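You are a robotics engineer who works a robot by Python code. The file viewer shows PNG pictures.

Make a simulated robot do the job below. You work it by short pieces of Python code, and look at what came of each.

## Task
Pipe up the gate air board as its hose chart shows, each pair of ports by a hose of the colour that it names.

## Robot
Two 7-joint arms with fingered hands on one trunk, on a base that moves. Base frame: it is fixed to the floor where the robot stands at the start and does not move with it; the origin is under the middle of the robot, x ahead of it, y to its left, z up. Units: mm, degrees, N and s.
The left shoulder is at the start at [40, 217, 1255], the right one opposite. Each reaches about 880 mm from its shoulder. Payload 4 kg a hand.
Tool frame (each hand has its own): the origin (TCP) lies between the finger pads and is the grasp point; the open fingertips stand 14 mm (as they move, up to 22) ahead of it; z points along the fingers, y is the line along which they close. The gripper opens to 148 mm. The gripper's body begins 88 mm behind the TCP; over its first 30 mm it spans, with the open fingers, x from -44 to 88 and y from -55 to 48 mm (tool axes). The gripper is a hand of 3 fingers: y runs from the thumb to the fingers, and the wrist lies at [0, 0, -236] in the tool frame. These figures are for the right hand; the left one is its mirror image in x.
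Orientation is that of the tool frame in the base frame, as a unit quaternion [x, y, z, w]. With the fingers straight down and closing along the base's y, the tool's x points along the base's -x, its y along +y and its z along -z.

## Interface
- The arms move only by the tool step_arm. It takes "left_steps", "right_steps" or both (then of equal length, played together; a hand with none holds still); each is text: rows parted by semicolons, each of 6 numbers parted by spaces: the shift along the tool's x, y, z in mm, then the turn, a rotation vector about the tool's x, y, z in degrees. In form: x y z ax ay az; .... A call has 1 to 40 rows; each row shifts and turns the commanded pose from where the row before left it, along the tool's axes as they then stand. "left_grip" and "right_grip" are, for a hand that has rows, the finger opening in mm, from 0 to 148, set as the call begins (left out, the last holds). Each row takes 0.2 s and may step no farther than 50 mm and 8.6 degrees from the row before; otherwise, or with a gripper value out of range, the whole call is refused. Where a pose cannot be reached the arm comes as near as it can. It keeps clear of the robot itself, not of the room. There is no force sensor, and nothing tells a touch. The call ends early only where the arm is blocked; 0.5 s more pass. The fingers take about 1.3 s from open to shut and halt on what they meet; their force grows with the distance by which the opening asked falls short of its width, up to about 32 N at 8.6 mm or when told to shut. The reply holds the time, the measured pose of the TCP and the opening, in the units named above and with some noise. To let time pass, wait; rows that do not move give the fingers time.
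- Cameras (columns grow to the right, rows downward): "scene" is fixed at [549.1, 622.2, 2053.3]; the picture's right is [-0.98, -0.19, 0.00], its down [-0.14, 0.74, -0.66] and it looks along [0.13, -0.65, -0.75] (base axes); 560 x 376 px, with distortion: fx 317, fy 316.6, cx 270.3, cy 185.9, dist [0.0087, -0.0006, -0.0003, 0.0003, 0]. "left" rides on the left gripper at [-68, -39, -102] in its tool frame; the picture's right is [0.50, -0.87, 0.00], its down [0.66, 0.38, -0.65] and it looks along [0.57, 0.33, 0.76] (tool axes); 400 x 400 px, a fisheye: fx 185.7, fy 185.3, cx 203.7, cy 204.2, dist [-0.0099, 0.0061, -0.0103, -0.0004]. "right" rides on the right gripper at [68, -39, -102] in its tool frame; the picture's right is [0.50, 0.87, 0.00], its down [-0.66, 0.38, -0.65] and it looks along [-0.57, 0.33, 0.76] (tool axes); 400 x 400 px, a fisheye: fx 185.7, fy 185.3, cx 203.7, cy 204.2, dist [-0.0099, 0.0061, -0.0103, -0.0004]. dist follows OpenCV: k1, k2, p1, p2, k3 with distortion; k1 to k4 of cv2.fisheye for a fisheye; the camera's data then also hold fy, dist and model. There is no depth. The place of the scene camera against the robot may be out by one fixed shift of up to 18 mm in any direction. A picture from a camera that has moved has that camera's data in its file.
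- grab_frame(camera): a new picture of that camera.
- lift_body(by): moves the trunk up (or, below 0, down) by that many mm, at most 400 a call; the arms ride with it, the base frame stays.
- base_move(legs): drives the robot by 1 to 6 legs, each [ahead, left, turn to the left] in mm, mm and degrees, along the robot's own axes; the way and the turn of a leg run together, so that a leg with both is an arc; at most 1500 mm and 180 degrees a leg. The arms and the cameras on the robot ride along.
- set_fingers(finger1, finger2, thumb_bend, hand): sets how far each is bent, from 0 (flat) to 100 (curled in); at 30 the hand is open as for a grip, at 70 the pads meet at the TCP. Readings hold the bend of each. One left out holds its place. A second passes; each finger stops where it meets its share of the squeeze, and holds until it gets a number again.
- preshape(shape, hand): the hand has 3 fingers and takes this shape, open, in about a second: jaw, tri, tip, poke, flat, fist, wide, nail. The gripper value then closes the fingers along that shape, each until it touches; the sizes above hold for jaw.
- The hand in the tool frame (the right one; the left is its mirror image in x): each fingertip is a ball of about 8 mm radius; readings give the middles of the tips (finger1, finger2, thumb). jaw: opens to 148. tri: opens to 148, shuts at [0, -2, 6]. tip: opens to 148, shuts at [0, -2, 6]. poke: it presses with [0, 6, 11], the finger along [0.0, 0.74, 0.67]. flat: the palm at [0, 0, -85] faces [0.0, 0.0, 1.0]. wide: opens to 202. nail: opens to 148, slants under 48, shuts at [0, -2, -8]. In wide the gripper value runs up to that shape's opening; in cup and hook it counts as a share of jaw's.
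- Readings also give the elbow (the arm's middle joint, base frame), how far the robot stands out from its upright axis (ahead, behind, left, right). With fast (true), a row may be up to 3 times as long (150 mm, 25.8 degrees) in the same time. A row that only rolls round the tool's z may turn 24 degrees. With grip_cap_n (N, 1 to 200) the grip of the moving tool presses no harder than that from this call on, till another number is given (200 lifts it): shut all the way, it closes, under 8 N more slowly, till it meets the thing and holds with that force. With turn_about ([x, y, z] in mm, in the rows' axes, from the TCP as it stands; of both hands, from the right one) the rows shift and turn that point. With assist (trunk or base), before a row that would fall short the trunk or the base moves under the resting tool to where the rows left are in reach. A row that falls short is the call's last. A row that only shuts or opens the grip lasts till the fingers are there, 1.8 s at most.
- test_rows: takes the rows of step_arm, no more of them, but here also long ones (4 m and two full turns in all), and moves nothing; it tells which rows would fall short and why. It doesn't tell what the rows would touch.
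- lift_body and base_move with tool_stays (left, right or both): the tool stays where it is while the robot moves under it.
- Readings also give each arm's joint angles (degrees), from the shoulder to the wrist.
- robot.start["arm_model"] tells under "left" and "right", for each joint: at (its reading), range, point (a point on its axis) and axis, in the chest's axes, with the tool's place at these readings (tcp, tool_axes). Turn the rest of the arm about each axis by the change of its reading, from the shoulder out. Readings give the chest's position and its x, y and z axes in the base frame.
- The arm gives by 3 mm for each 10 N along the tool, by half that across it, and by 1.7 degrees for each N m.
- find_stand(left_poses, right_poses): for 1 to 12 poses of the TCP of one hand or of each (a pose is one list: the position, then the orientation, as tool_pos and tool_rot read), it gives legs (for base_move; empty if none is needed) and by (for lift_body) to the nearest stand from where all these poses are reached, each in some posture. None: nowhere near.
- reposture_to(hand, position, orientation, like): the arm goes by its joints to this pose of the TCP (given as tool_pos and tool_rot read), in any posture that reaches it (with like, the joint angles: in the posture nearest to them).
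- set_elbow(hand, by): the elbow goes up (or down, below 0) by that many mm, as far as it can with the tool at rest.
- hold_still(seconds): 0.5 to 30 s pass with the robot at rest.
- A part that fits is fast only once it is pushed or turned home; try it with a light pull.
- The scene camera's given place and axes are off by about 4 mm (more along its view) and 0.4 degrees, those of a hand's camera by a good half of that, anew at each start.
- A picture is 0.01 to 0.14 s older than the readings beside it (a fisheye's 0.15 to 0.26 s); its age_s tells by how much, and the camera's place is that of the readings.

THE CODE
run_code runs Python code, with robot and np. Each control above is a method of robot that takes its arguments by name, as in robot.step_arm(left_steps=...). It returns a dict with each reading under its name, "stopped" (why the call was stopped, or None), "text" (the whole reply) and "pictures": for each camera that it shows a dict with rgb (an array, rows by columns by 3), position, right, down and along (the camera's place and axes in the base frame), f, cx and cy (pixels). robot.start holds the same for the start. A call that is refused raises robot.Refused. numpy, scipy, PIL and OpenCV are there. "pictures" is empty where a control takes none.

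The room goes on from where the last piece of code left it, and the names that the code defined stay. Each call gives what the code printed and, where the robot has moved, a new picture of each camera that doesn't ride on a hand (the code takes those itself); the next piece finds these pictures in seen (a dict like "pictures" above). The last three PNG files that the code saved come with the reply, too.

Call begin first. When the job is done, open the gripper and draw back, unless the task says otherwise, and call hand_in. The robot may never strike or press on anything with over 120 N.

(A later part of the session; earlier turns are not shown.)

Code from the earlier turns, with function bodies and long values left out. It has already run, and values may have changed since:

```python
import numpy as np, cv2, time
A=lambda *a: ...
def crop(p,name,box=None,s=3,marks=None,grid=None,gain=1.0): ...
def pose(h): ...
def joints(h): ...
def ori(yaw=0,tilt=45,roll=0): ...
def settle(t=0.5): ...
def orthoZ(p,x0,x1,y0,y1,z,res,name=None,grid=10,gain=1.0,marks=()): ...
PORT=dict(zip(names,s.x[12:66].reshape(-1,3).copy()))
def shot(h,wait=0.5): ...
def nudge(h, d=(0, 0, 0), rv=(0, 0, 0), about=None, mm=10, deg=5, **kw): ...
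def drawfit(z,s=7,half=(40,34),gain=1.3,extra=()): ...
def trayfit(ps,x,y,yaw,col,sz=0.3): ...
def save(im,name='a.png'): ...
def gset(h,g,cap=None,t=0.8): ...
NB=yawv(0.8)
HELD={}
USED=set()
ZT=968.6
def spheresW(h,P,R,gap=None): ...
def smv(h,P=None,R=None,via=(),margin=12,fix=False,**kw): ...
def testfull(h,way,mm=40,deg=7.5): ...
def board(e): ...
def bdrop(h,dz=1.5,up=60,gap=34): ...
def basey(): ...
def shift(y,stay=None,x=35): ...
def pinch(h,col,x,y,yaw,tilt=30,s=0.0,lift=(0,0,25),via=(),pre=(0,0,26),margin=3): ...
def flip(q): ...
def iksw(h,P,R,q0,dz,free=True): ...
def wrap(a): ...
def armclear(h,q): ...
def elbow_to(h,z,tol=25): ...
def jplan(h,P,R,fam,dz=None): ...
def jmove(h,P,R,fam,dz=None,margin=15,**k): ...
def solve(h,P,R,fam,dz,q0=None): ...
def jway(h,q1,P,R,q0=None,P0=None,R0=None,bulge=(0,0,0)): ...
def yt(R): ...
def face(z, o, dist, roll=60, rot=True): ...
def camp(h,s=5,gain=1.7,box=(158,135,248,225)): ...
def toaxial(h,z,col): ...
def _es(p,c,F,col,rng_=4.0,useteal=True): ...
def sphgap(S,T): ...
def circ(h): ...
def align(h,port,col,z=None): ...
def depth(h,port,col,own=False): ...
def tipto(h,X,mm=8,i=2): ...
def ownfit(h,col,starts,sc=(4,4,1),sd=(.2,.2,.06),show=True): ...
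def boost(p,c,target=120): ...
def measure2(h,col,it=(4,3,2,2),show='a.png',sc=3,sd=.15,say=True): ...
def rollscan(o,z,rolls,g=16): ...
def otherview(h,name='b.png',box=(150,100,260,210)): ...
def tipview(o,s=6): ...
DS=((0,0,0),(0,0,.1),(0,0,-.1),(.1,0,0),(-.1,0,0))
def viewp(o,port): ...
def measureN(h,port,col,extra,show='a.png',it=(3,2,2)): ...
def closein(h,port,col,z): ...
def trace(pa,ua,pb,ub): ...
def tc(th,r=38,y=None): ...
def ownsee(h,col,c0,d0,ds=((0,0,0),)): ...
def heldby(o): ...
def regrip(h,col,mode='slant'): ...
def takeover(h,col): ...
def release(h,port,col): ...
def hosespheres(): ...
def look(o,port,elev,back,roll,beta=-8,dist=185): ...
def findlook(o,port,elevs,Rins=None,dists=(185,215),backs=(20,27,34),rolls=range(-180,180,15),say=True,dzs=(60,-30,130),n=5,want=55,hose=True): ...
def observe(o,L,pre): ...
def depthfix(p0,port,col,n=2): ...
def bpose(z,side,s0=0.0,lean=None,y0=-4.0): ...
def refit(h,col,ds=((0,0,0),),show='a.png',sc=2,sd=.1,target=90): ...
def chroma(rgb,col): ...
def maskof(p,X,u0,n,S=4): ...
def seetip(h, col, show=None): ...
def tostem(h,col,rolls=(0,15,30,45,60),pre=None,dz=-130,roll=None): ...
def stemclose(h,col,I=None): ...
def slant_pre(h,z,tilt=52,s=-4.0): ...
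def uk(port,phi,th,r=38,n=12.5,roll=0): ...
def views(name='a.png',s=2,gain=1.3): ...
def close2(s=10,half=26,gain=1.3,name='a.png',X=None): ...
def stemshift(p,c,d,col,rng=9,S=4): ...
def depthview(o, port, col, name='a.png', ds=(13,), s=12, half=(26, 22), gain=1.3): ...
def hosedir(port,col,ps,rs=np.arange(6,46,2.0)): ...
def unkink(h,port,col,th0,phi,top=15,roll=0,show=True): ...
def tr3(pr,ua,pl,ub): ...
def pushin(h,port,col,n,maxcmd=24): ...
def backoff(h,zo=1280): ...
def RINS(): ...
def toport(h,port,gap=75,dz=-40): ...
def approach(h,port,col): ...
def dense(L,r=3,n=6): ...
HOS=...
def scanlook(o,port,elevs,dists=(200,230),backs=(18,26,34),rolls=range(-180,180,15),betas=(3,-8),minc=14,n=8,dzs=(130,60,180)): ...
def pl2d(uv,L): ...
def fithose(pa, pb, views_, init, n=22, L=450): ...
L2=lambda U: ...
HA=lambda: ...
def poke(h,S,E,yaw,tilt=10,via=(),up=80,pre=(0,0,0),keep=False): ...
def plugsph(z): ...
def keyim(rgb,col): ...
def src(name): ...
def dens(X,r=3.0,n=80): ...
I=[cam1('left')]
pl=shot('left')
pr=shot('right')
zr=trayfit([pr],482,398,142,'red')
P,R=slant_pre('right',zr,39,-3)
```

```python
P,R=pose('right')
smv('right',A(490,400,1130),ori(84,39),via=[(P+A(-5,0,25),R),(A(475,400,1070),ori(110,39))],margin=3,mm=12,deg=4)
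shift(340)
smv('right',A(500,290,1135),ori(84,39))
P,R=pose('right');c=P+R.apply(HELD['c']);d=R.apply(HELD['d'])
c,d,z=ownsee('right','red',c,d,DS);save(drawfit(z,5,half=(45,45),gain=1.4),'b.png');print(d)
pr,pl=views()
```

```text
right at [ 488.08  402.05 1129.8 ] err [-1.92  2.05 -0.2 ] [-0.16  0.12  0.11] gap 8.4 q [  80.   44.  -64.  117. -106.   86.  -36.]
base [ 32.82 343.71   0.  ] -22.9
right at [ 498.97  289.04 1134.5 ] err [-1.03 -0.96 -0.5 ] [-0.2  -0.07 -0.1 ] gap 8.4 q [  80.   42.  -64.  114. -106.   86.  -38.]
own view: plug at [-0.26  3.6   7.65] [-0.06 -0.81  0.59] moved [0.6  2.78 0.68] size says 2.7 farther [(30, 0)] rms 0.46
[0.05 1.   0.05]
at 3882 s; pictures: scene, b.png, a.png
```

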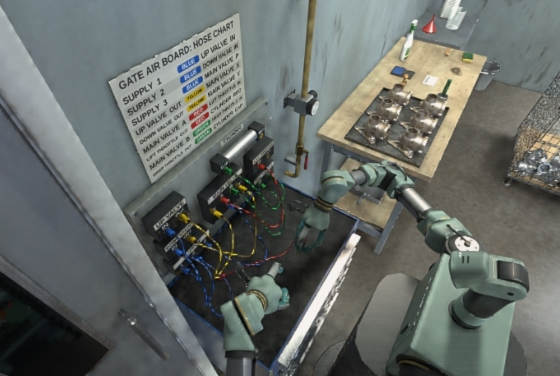

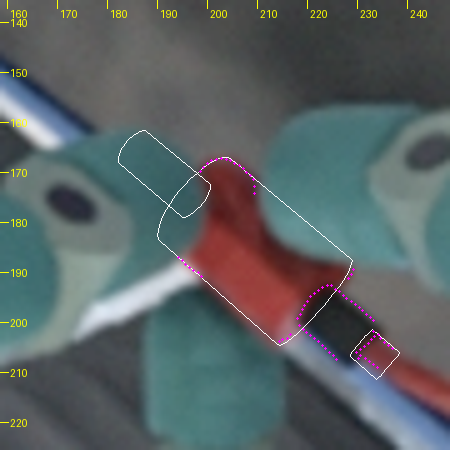

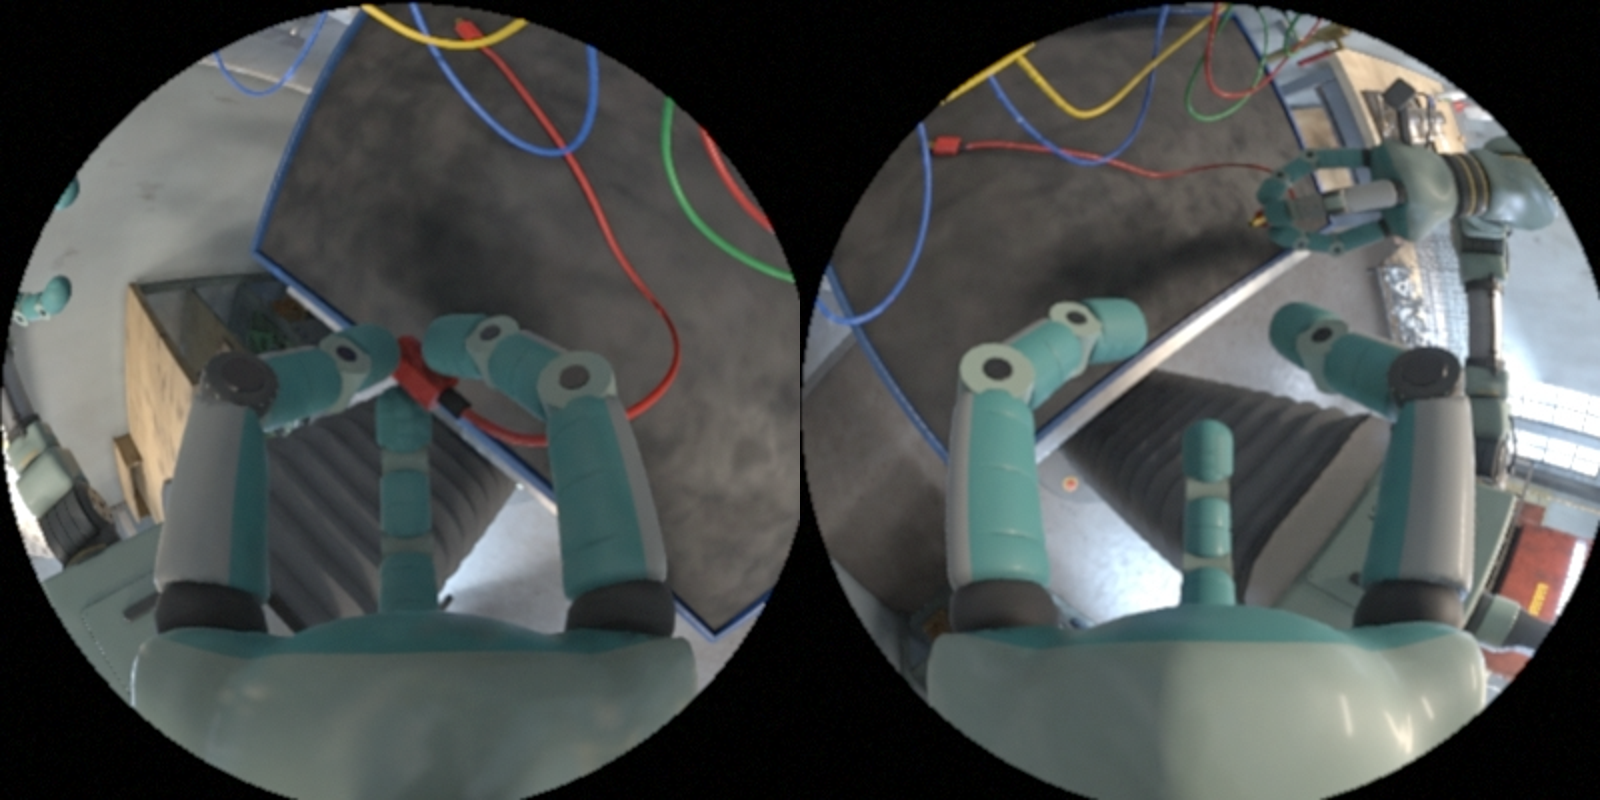

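```python
gset('left',19)
tostem('right','red',pre=A(485,basey()+150,1230))
```

```text
in hand [-1.09  4.26  9.04] [-0.04 -0.81  0.58] [(30, 0)] world d [0.07 1.   0.05]
rolls {0: -10.0, 15: -8.3, 30: -5.2, 45: -1.7, 60: -0.6} -> 60
left at [ 485.07  497.   1230.4 ] err [0.07 3.06 0.4 ] [-0.03  0.1  -0.04] gap 18.2 q [114.  60. -95. 112. -70.  70. -51.]
q [114.  60. -95. 112. -70.  70. -51.] -> [  57.   49.  -61.  104.  -46.   56. -152.] box [ 486.  401. 1140.] [ 490.  488. 1222.] hand clr {} arm clr {}
left at [ 490.86  399.87 1140.4 ] err [ 0.59 -1.35  0.13] [ 0.06 -0.12  0.14] gap 18.2 q [  61.   51.  -66.  105.  -41.   53. -154.]
elbow [ 301.93  827.95 1141.1 ]
left at [ 504.26  359.91 1125.9 ] err [ 1.66 -1.45 -2.26] [0.15 0.01 0.12] gap 18.2 q [  61.   44.  -68.  102.  -43.   49. -152.]
tip in other [-0.5  -2.67 42.74] shifts [0. 0.] [1. 0.] scores 0.08 0.35 off [ 0.9 -0.2]
tip in other [-1.95  0.19 22.56] shifts [0. 0.] [1.   0.25] scores 0.08 0.37 off [ 0.85 -0.05]
tip in other [ 1.58 -0.06  7.43] shifts [0. 0.] [2.5  0.25] scores 0.08 0.36 off [ 2.2  -0.35]
tip in other [-0.15  0.83  1.61] shifts [0. 0.] [ 1.5 -1. ] scores 0.08 0.37 off [ 1.55 -0.9 ]
tip in other [-0.87  0.37  0.14] shifts [0. 0.] [ 1.  -2.5] scores 0.07 0.37 off [ 1.4  -1.71]
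stem grip [-10.4   6.4   5.8   5.3   4.4   4.2   0.   -7.1   5.1] radius 8.9 e [ 1.01  0.75 -0.84]
at 3901 s; pictures: scene, a.png
```

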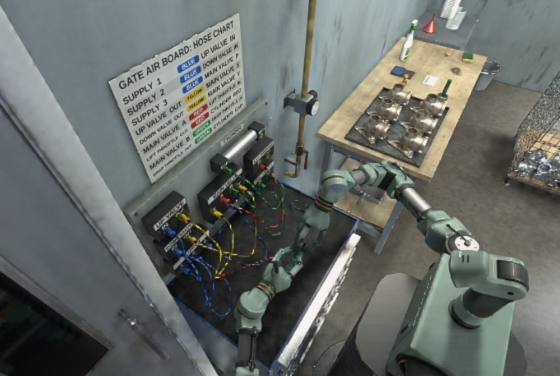

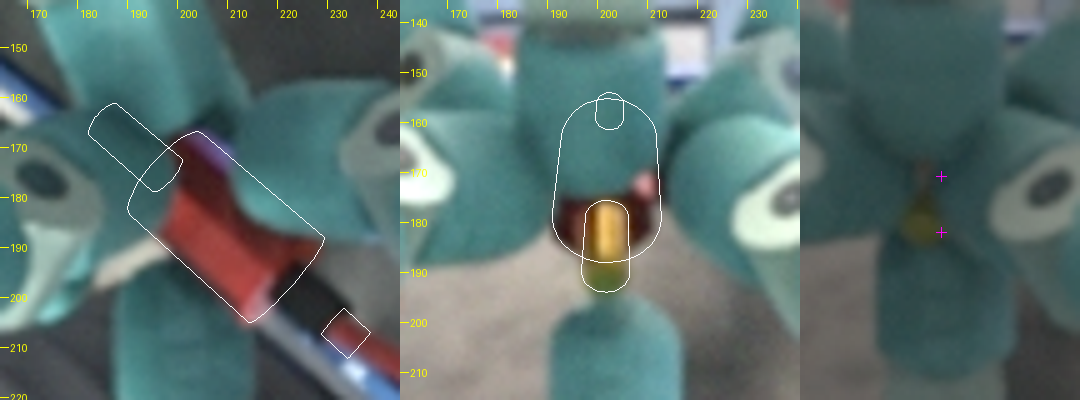

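```python
z=regrip('right','red','slant')
pr,pl=shot('right'),shot('left',0)
save(np.hstack([np.array(crop(pr,None,(100,80,300,280),s=3,gain=1.3)),np.array(crop(pl,None,(100,80,300,280),s=3,gain=1.5))]),'b.png')
```

```text
own view: plug at [-0.92  3.45  8.21] [ 0.05 -0.82  0.57] moved [-1.71  0.16  0.98] size says -2.8 farther [(59, 0)] rms 0.43
right at [ 497.64  280.73 1134.1 ] err [ 0.61  0.17 -0.43] [ 0.08  0.38 -0.05] gap 22.7 q [ 58.  49. -49. 117. -92.  63. -45.]
right at [ 496.96  274.23 1123.9 ] err [ 0.89 -2.05 -1.51] [-0.03 -0.22 -0.22] gap 34.0 q [ 29.  42. -30. 112. -67.  50. -77.]
own view: plug at [-2.71 -0.43 14.92] [ 0.07 -0.04  1.  ] moved [-1.88 -1.06 -1.76] size says 3.9 farther [(26, 0)] rms 0.34
own view: plug at [ 0.71 -0.67  8.74] [ 0.06 -0.06  1.  ] moved [0.05 0.11 0.42] size says 4.5 farther [(23, 0)] rms 0.31
at 3912 s; pictures: scene, a.png, b.png
```

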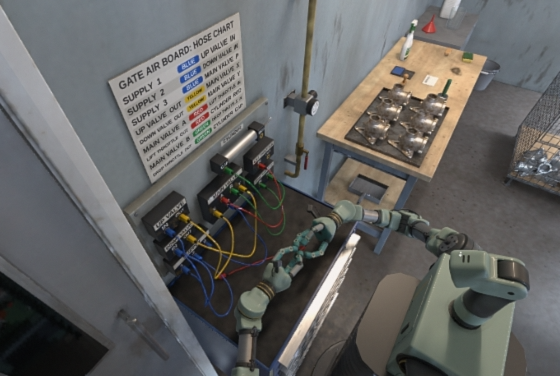

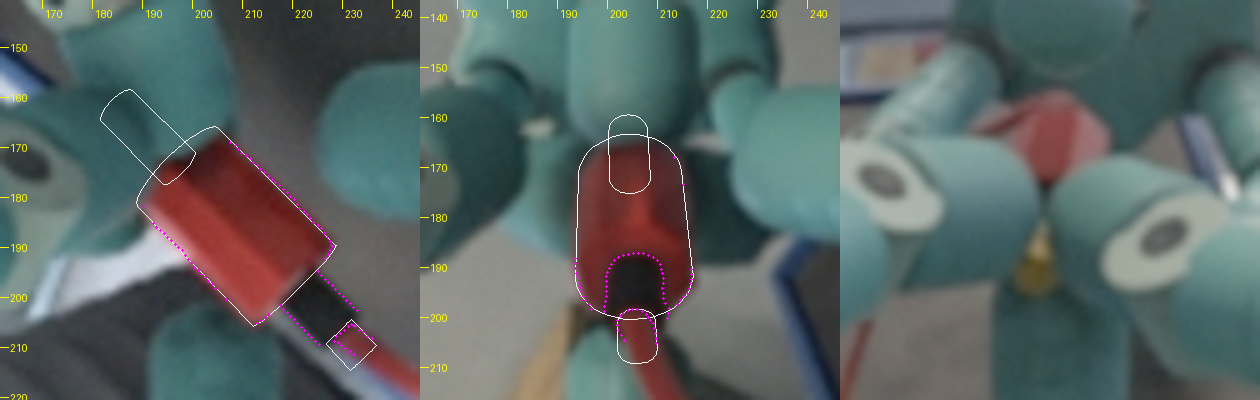

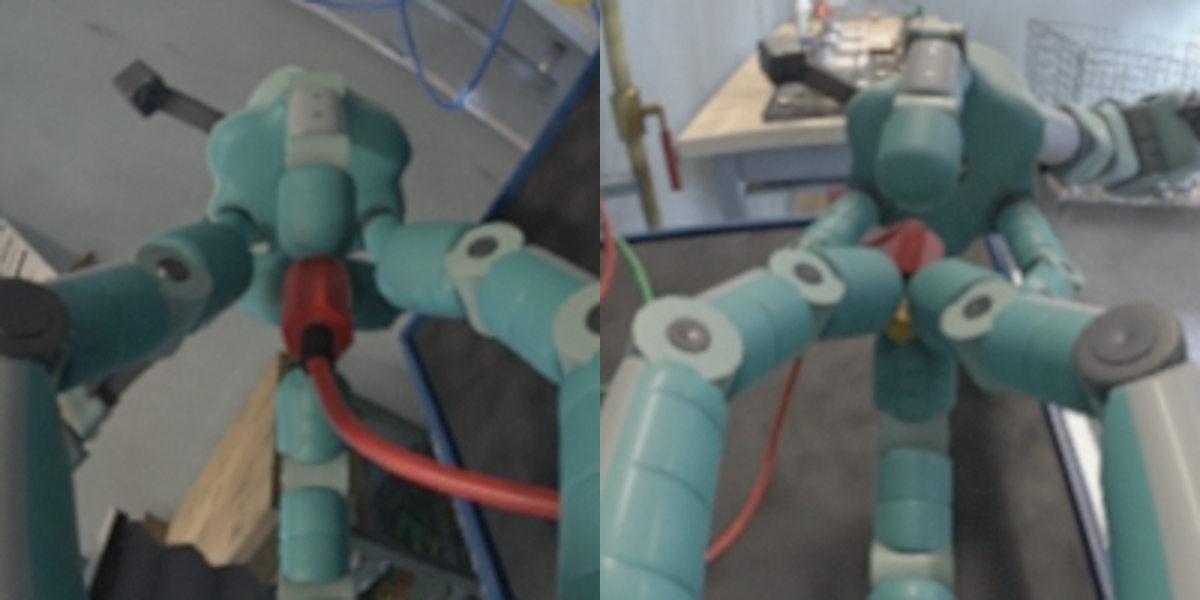

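```python
save(takeover('right','red'),'b.png')
P,R=pose('left');smv('left',P+A(-10,90,100),R)
gset('left',60)
jmove('left',A(480,560,1230),ori(-78,50),1,0)
R=pose('right')[1]
smv('right',A(440,270,1260),ori(80,82),via=[(A(450,260,1150),R)],mm=12)
pl=shot('left');I=[np.array(crop(pl,None,s=2,gain=1.3))]
smv('right',A(435,280,1360),ori(80,80),mm=8)
pl=shot('left');I.append(np.array(crop(pl,None,s=2,gain=1.3)));save(np.hstack(I))
```

```text
closed [ 12.9   7.8   6.3 -11.    7.6   6.4   0.3 -12.3   5.1] radius 13.6 [1.   1.26]
left at [ 491.33  449.61 1230.1 ] err [ 0.26 -3.93  0.6 ] [ 0.03 -0.03  0.13] gap 29.2 q [  69.   56.  -62.  104.  -39.   61. -148.]
q [  69.   56.  -62.  104.  -39.   61. -148.] -> [ 85.  67. -58. 109. -81.  87. -58.] box [ 480.  461. 1230.] [ 490.  560. 1230.] hand clr {} arm clr {}
left at [ 479.47  562.85 1228.9 ] err [-0.53  2.85 -1.1 ] [-0.05  0.04  0.01] gap 58.9 q [102.  70. -82. 110. -71.  78. -61.]
elbow [ 220.13  892.24 1297.6 ]
right at [ 439.29  267.58 1261.4 ] err [-0.71 -2.42  1.4 ] [ 0.16  0.29 -0.51] gap 10.0 q [ 54.  57. -35. 131. -80.  47. -31.]
right at [ 437.04  280.12 1358.4 ] err [ 2.04  0.12 -1.6 ] [0.31 0.18 0.04] gap 9.9 q [ 75.  52. -37. 126. -82.  56. -19.]
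at 3936 s; pictures: scene, b.png, a.png
```

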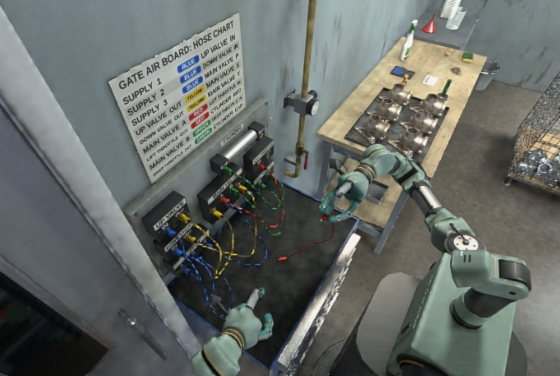

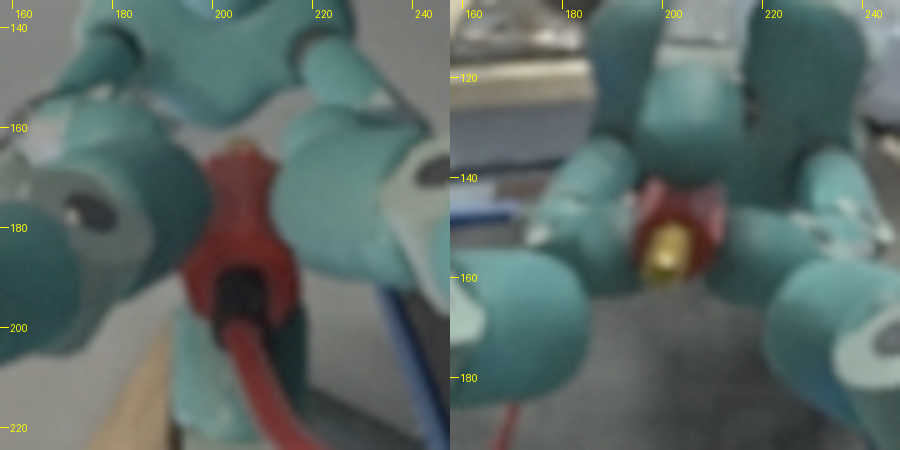

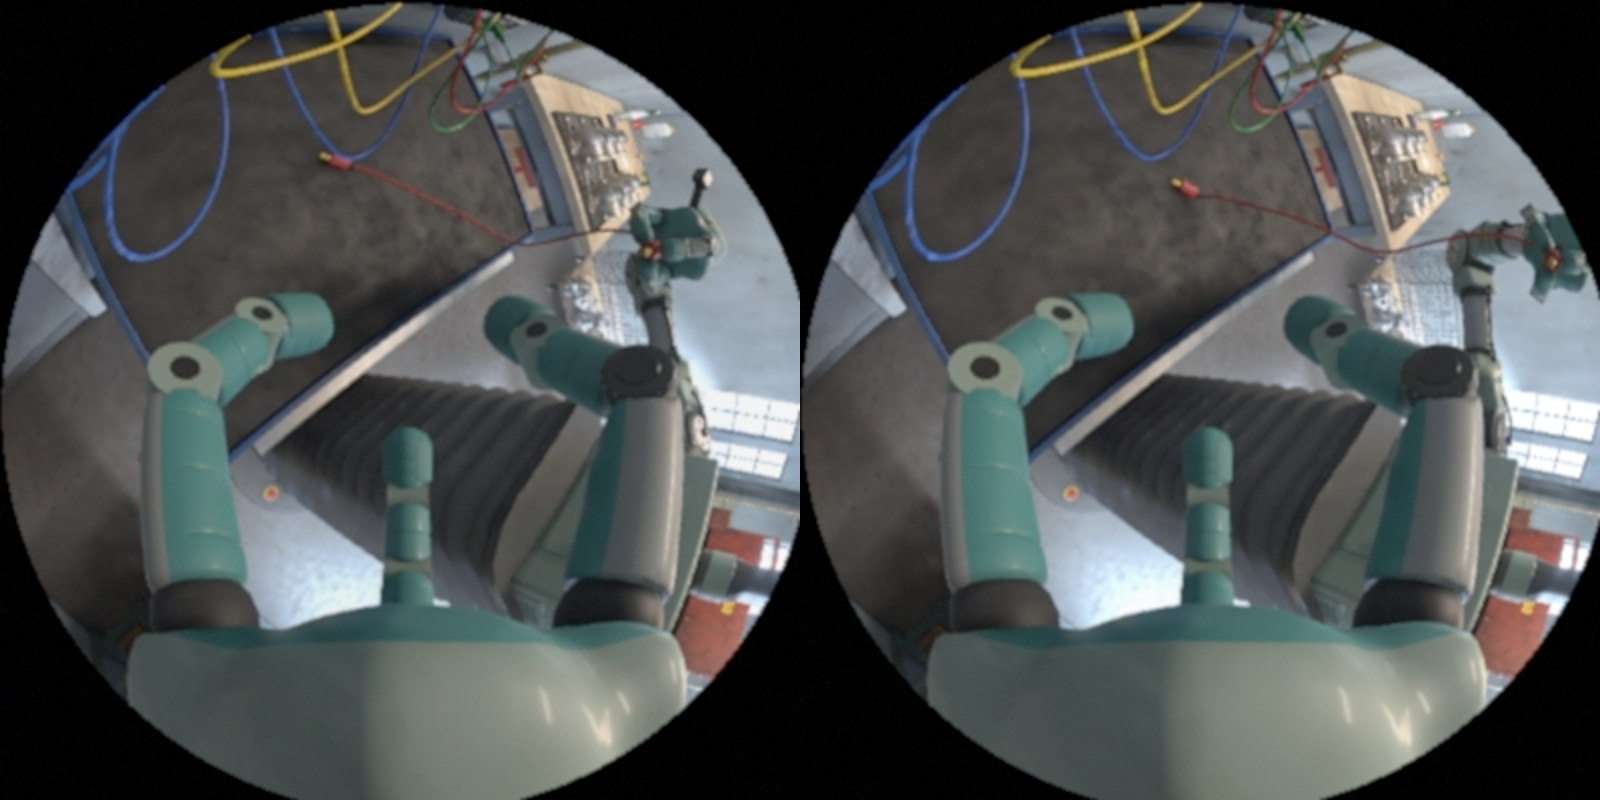

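```python
shift(220)
P,R=pose('right');print(P)
smv('right',A(430,85,1365),R,mm=8)
pl=shot('left');save(np.array(orthoZ(pl,400,720,0,450,ZT,0.6,grid=50,gain=1.3)),'b.png');save(np.array(crop(pl,None,s=2,gain=1.3)))
```

```text
base [ 33.17 220.29   0.  ] -23.2
[ 438.18  157.14 1359.6 ]
right at [ 429.68   83.58 1363.9 ] err [-0.32 -1.42 -1.1 ] [ 0.07  0.01 -0.02] gap 9.9 q [ 68.  61. -28. 122. -69.  64. -34.]
at 3942 s; pictures: scene, b.png, a.png
```

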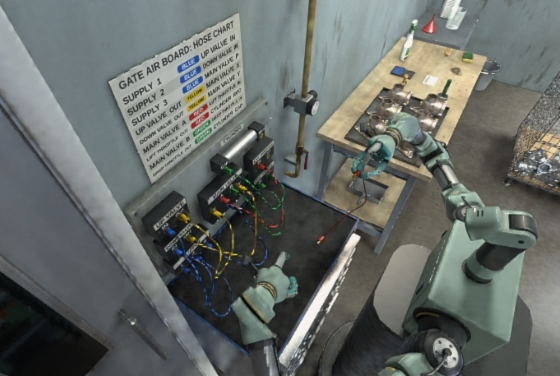

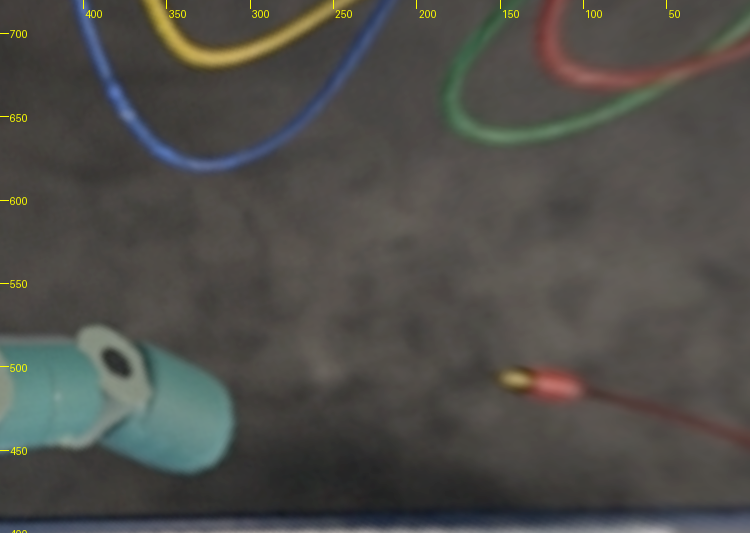

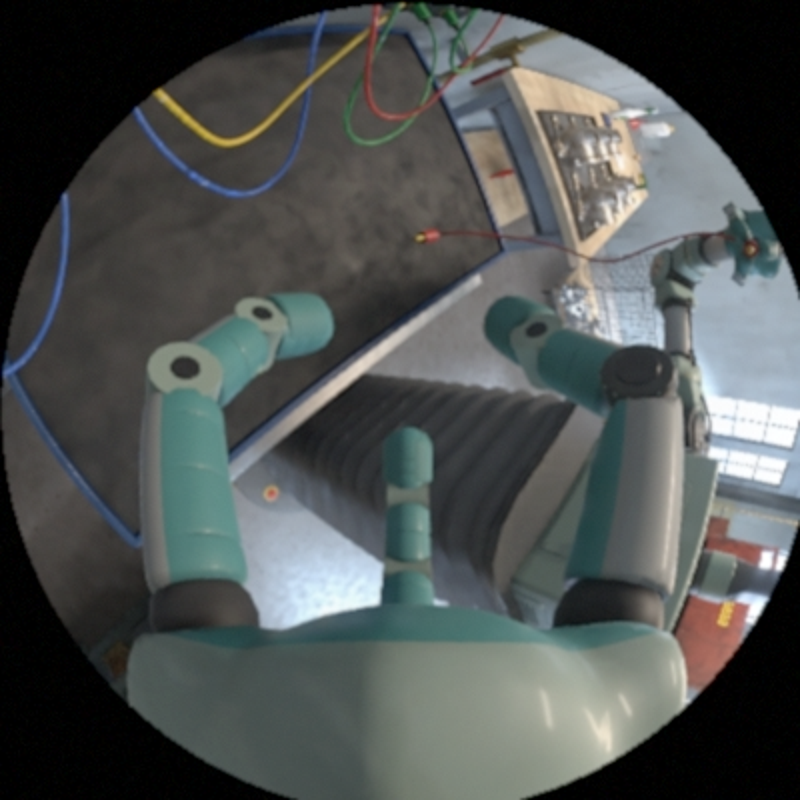

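```python
P,R=pose('left');smv('left',A(470,520,1200),R)
R=pose('right')[1]
smv('right',A(490,390,1475),R,via=[(A(470,130,1420),R),(A(490,190,1475),R)],mm=12)
settle(1.0)
pl=shot('left');I=[np.array(crop(pl,None,(120,20,400,220),s=2,gain=1.3))]
smv('right',A(492,185,1362),R,via=[(A(492,380,1440),R),(A(492,325,1400),R),(A(492,255,1368),R)],mm=8)
pl=shot('left');I.append(np.array(crop(pl,None,(120,20,400,220),s=2,gain=1.3)));save(np.hstack(I))
save(np.array(orthoZ(pl,400,720,0,450,ZT,0.6,grid=50,gain=1.3)),'b.png')
```

```text
left at [ 470.6   520.49 1200.7 ] err [0.6  0.49 0.7 ] [-0.26 -0.02 -0.15] gap 58.9 q [ 99.  78. -83. 104. -71.  87. -78.]
right at [ 488.36  388.23 1475.9 ] err [-1.64 -1.77  0.9 ] [0. 0. 0.] gap 9.4 q [ 101.   15.  -54.   98. -103.   55.   -1.]
right at [ 491.72  185.53 1361.9 ] err [-0.28  0.53 -0.1 ] [0. 0. 0.] gap 9.4 q [ 79.  45. -43. 116. -83.  57. -25.]
at 3960 s; pictures: scene, a.png, b.png
```

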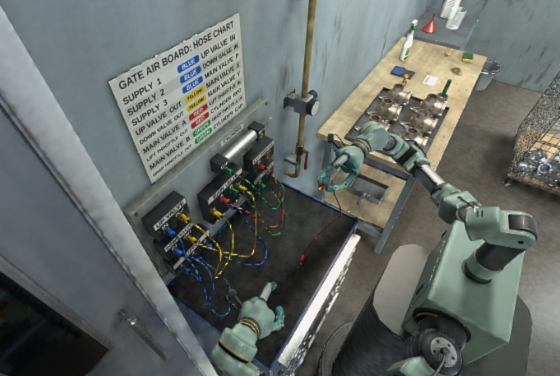

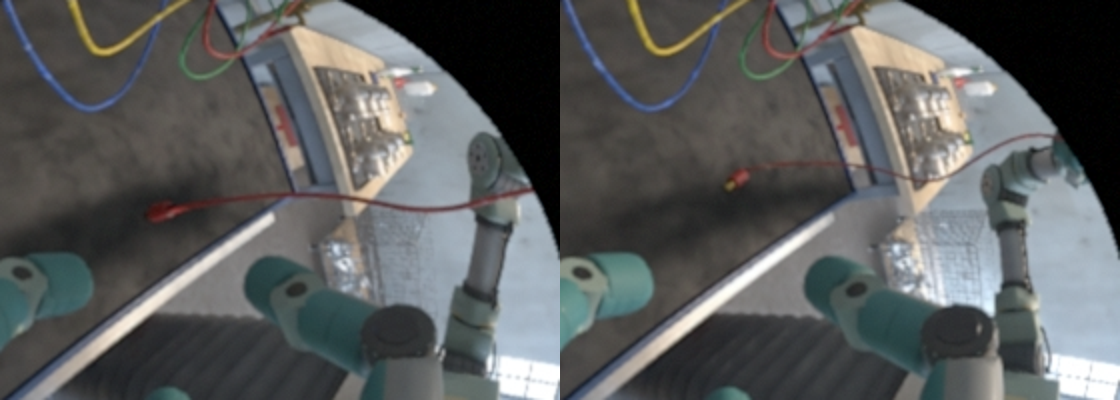

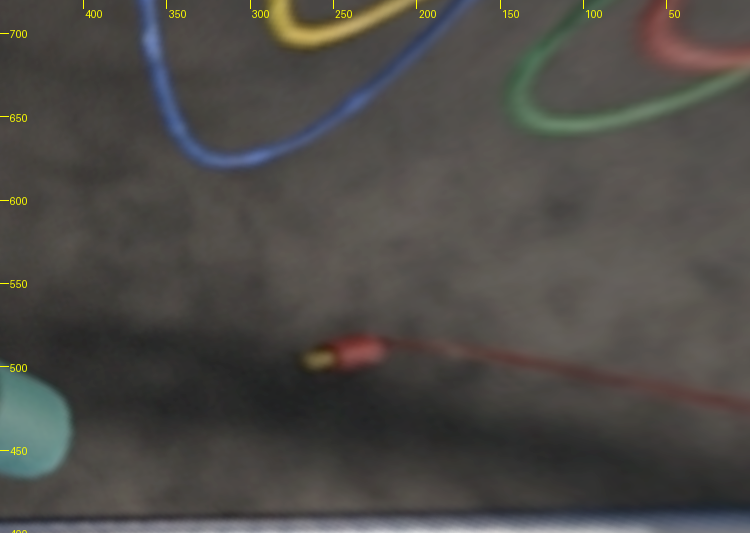

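```python
PL=np.vstack([np.r_[PORT[p]-NB*g,9] for p in USED for g in(6,14,22,30)])
for roll in(-30,-15,0,15,30):
    OPT['roll']=roll;out=[]
    for g,op in((109,14),(60,14),(21,14),(21,34),(51,34)):
        S=spheresW('right',PORT['LO']-NB*g,RINS(),op);out.append((round(sphgap(S,HA())),round(sphgap(S,PL))))
    q,m,E=solve('right',PORT['LO']-NB*21,RINS(),-1,-40,joints('right'))
    print(roll,out,q.round(),round(m))
OPT['roll']=0
smv('right',A(530,100,1290),ori(65,85),mm=10)
elbow_to('right',1200)
way,c,ac=jplan('right',PORT['LO']-NB*109,RINS(),-1,-40);print('hoses',min(sphgap(spheresW('right',P_,R_,14),HA()) for P_,R_ in way),testfull('right',way)['text'].split('\n')[0][:150])
```

```text
-30 [(54, 73), (39, 41), (35, 32), (35, 32), (37, 36)] [  82.   35.  -86.  101.   18.  -78. -100.] 43
-15 [(48, 72), (27, 37), (23, 24), (23, 23), (24, 30)] [ 82.  35. -85. 101.  18. -78. -85.] 43
0 [(44, 70), (19, 34), (12, 18), (10, 13), (14, 24)] [ 82.  35. -85. 101.  18. -77. -71.] 43
15 [(45, 69), (16, 31), (3, 11), (0, 6), (10, 20)] [ 82.  36. -85. 101.  18. -76. -56.] 43
30 [(47, 68), (20, 30), (3, 8), (1, 3), (14, 18)] [ 82.  36. -86. 101.  17. -75. -41.] 43
right at [ 530.29   99.25 1286.4 ] err [ 0.29 -0.75 -3.6 ] [ 0.02 -0.11 -0.33] gap 9.2 q [ 59.  59. -38. 122. -86.  40. -24.]
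q [ 59.  59. -38. 122. -86.  40. -24.] -> [ 82.  41. -87. 122.  25. -96. -63.] box [ 541.   61. 1215.] [ 681.   96. 1281.] hand clr {} arm clr {}
hoses 44.02746872867766 every row is in reach
at 3965 s; pictures: scene
```

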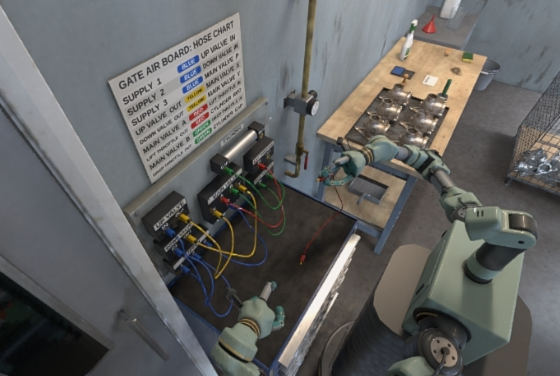

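```python
toport('right','LO')
Ls=scanlook('left','LO',(40,48,56,64),dists=(190,210),backs=(18,26),dzs=(130,60,180),n=10)
```

```text
q [ 59.  59. -38. 122. -86.  40. -24.] -> [ 82.  41. -87. 122.  25. -96. -63.] box [ 541.   61. 1215.] [ 681.   96. 1281.] hand clr {} arm clr {}
right at [ 681.91   62.96 1215.4 ] err [1.08 2.45 0.14] [0.19 0.32 0.42] gap 9.8 q [ 84.  41. -89. 122.  26. -96. -61.]
elbow [ 370.66 -214.48 1231.4 ]
139 clear poses
(56, 18, 60, 3, 190) clr 31 dz 130 [ 112.    8. -106.   55.  -70.   62.  -95.] m 31 [ 713.  155. 1237.] [-59.  41.  60.]
(48, 18, 45, -8, 190) clr 34 dz 130 [ 112.   11. -106.   58.  -68.   67.  -87.] m 34 [ 688.  170. 1223.] [-67.  37.  42.]
(56, 18, 60, -8, 190) clr 39 dz 130 [ 112.    5. -100.   47.  -83.   83. -102.] m 28 [ 701.  176. 1238.] [-59.  30.  60.]
(64, 18, 60, -8, 190) clr 35 dz 130 [ 111.   -2.  -92.   38. -101.   99. -101.] m 21 [ 691.  165. 1253.] [-53.  23.  60.]
(64, 18, 75, -8, 190) clr 32 dz 130 [ 112.   -5.  -96.   29.  -98.   99. -122.] m 18 [ 711.  178. 1255.] [-48.  24.  80.]
(48, 18, 45, 3, 210) clr 38 dz 130 [ 113.   15. -107.   68.  -64.   50.  -80.] m 38 [ 697.  163. 1239.] [-62.  48.  46.]
(56, 18, 45, 3, 210) clr 33 dz 130 [112.  11. -98.  63. -82.  66. -72.] m 34 [ 692.  154. 1254.] [-58.  41.  46.]
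(56, 18, 60, 3, 210) clr 39 dz 130 [ 112.   11. -101.   57.  -76.   66.  -94.] m 34 [ 707.  166. 1252.] [-59.  41.  60.]
(64, 18, 60, 3, 210) clr 38 dz 130 [111.   5. -91.  52. -94.  82. -88.] m 28 [ 699.  154. 1266.] [-53.  34.  60.]
(64, 18, 75, 3, 190) clr 26 dz 130 [ 112.    1. -101.   42.  -81.   78. -111.] m 24 [ 722.  156. 1251.] [-54.  34.  74.]
at 3971 s; pictures: scene
```

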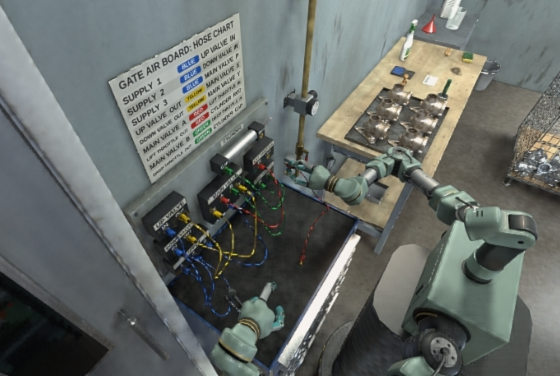

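```python
SR=spheresW('right',*pose('right'),14)
for i,L in enumerate(Ls):
    pre=L['P']+A(-100,15,45)
    g=[round(sphgap(spheresW('left',pre+(L['P']-pre)*t,L['R'],20),np.vstack([HA(),PL]))) for t in(0,.33,.66,1)]
    g2=min(sphgap(spheresW('left',pre+(L['P']-pre)*t,L['R'],20),SR) for t in(0,.33,.66,1))
    print(i,L['a'],g,round(g2))
```

```text
0 (56, 18, 60, 3, 190) [93, 64, 38, 20] 49
1 (48, 18, 45, -8, 190) [82, 63, 36, 12] 47
2 (56, 18, 60, -8, 190) [86, 69, 42, 20] 61
3 (64, 18, 60, -8, 190) [104, 90, 72, 51] 51
4 (64, 18, 75, -8, 190) [97, 73, 47, 37] 67
5 (48, 18, 45, 3, 210) [84, 64, 36, 10] 55
6 (56, 18, 45, 3, 210) [100, 83, 61, 37] 54
7 (56, 18, 60, 3, 210) [92, 71, 41, 18] 64
8 (64, 18, 60, 3, 210) [110, 96, 72, 50] 55
9 (64, 18, 75, 3, 190) [97, 70, 49, 34] 55
at 3971 s; pictures: none, as the robot has not moved
```

```python
L=Ls[6];pre=L['P']+A(-100,15,45)
gset('left',19)
P,R=pose('left');smv('left',A(490,380,1300),R)
way,c,ac=jplan('left',pre,L['R'],1,L['dz']);g=min(sphgap(spheresW('left',P_,R_,20),HA()) for P_,R_ in way);print('hoses',g)
if g>15:
    observe('left',L,pre)
    z=approach('right','LO','red')
```

```text
left at [ 488.51  381.33 1300.8 ] err [-1.49  1.33  0.8 ] [0.15 0.05 0.01] gap 19.5 q [109.  60. -78. 107. -73.  80. -49.]
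q [109.  60. -78. 107. -73.  80. -49.] -> [ 111.   21.  -81.   89. -102.   78.  -53.] box [ 514.  169. 1299.] [ 592.  328. 1300.] hand clr {} arm clr {}
hoses 86.24451275351954
q [109.  60. -78. 107. -73.  80. -49.] -> [ 111.   21.  -81.   89. -102.   78.  -53.] box [ 514.  169. 1299.] [ 592.  328. 1300.] hand clr {} arm clr {}
left at [ 593.17  168.9  1298.9 ] err [ 1.19 -0.51 -0.09] [-0.02 -0.01  0.12] gap 19.5 q [115.  21. -86.  89. -96.  74. -52.]
elbow [ 392.42  541.48 1408.2 ]
left at [ 694.15  150.33 1253.2 ] err [ 2.17 -4.09 -0.79] [-0.01 -0.06 -0.02] gap 19.5 q [108.  12. -88.  63. -93.  73. -71.]
right at [ 725.24   62.46 1216.7 ] err [2.42 1.36 1.44] [-0.    0.04 -0.16] gap 10.3 q [ 80.  38. -81. 113.  23. -88. -71.]
tip-port [-30.73  -1.18   3.75] d [ 1.   -0.04 -0.01] [(23, 2), (22, 24)] rms 0.75 ring 72 72 held tip [ 2.64 -2.68 33.97] [ 0.05 -0.02  1.  ] px [203.77 161.48]
tip-port [-32.87   0.59  -0.75] d [ 1.    0.01 -0.01] [(26, 8), (24, 26)] rms 0.65 ring 72 72 held tip [ 2.29 -2.31 34.41] [ 0.05 -0.02  1.  ] px [203.94 161.76]
at 3983 s; pictures: scene, c.png
```

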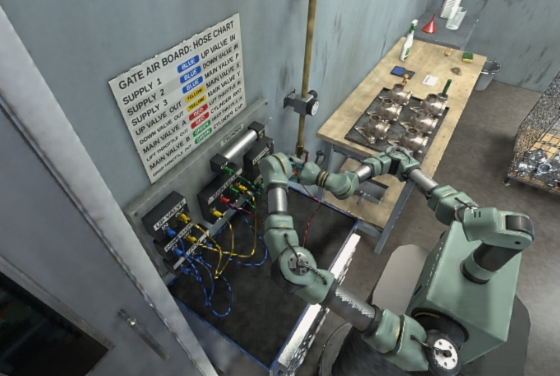

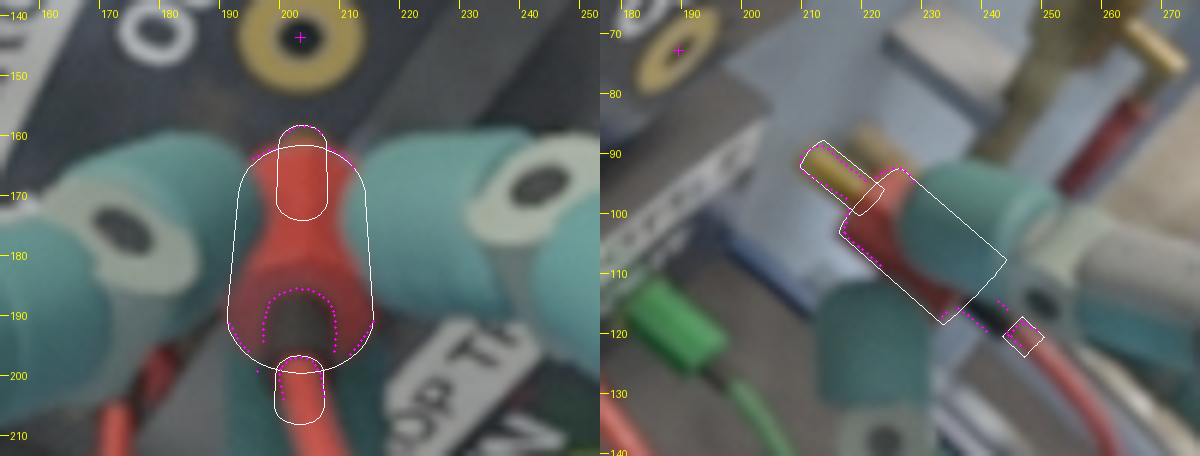

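```python
n=closein('right','LO','red',z)
```

```text
near [-10.14  -1.78  -0.17] own [-10.61  -1.93  -0.12] ringn 45 72 [(21, 22)] miss [0.1, 0.1] tcp [-45.31  -1.52  -1.66]
near [-9.53  0.06 -0.01] own [-9.98 -0.02 -0.01] ringn 50 72 [(22, 22)] miss [0.2, 0.2] tcp [-44.16   0.69  -1.86]
near [-9.67  0.05  0.11] own [-10.04   0.01   0.08] ringn 50 72 [(22, 22)] miss [0.2, 0.2] tcp [-44.07   0.73  -1.86]
near [-0.72  0.41  0.6 ] own [-1.65  0.09  0.73] ringn 37 56 [(20, 4)] miss [0.2, 0.2] tcp [-36.35   0.89  -2.06]
near [-2.36  0.11  0.79] own [-2.37  0.34  0.57] ringn 38 56 [(21, 8)] miss [0.3, 0.2] tcp [-36.42   1.08  -1.56]
near [-2.17  0.89 -0.87] own [-2.26  0.95 -0.94] ringn 39 55 [(21, 8)] miss [0.1, 0.1] tcp [-35.7    1.16  -2.06]
near [-1.87  0.11 -0.66] own [-2.71 -0.22 -0.51] ringn 38 56 [(22, 8)] miss [0.2, 0.1] tcp [-37.64   0.36  -3.16]
near [-2.95  0.27 -0.19] own [-3.66  0.01 -0.08] ringn 38 55 [(20, 9)] miss [0.2, 0.1] tcp [-37.96   0.87  -1.86]
at 3992 s; pictures: scene, a.png
```

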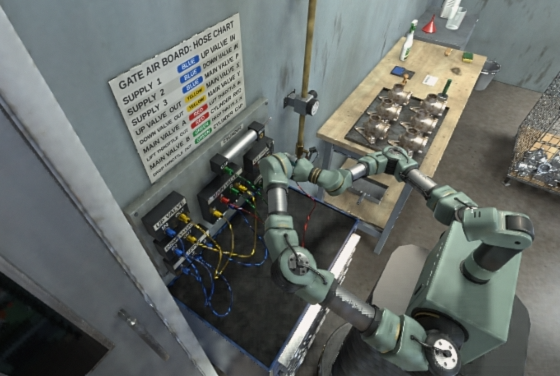

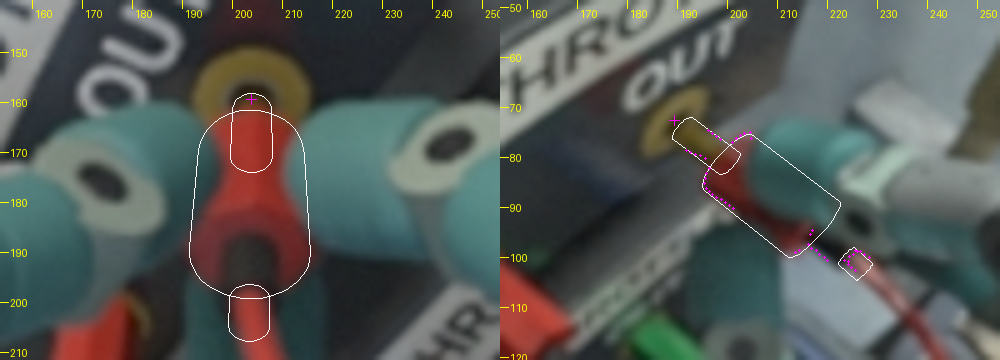

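```python
ok=pushin('right','LO','red',n)
```

```text
cmd 3.6 seen [ 1.45  0.05 -0.17] own 0.8
  cmd 6.6 seen [ 5.42 -0.23  0.02] own 5.1
  cmd 9.6 seen [ 6.13 -0.1  -0.2 ] own 6.3
  cmd 12.6 seen [ 7.68 -0.54  0.69] own 8.0
  cmd 15.6 seen [ 8.33 -0.82  0.69] own 9.8
  cmd 17.6 seen [13.4   0.19 -0.55] own 13.0
  cmd 19.6 seen [13.   -0.02  0.57] own 14.1
  cmd 10.7 seen [12.55  0.22 -0.83] own 12.4
  cmd 21.3 seen [13.72 -0.42  0.14] own 13.4
HELD THE PULL
at 4008 s; pictures: scene, a.png
```

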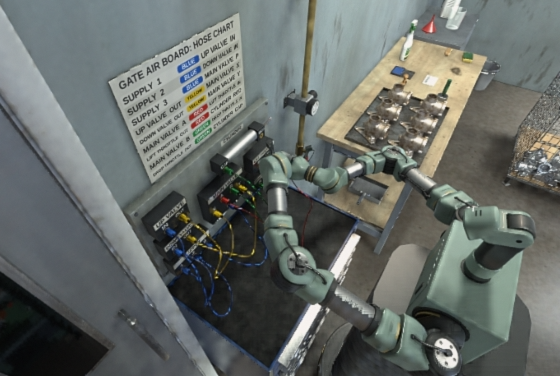

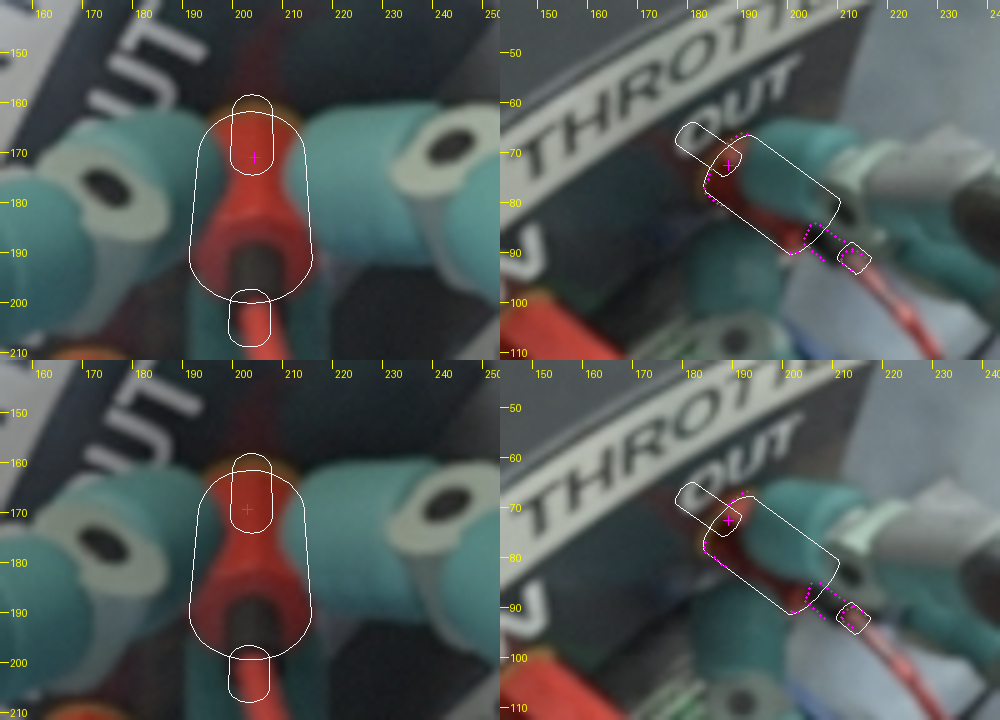

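```python
release('right','LO','red')
d1,im1=depthview('left','LO','red',name=None);d2,im2=depthview('left','LI','red',name=None,s=12)
save(np.hstack([im1,im2]))
pr,pl=views('c.png')
```

```text
seated LO depth/lateral [11.56 -0.46  0.51] [1.   0.01 0.03] [(54, 4), (57, 0)] rms 0.37 single view 12.1
LO depth [12.41 -0.49  0.12] n 59 regs 0
LI depth [13.18 -0.55  0.12] n 60 regs 0
at 4016 s; pictures: scene, b.png, a.png, c.png
```

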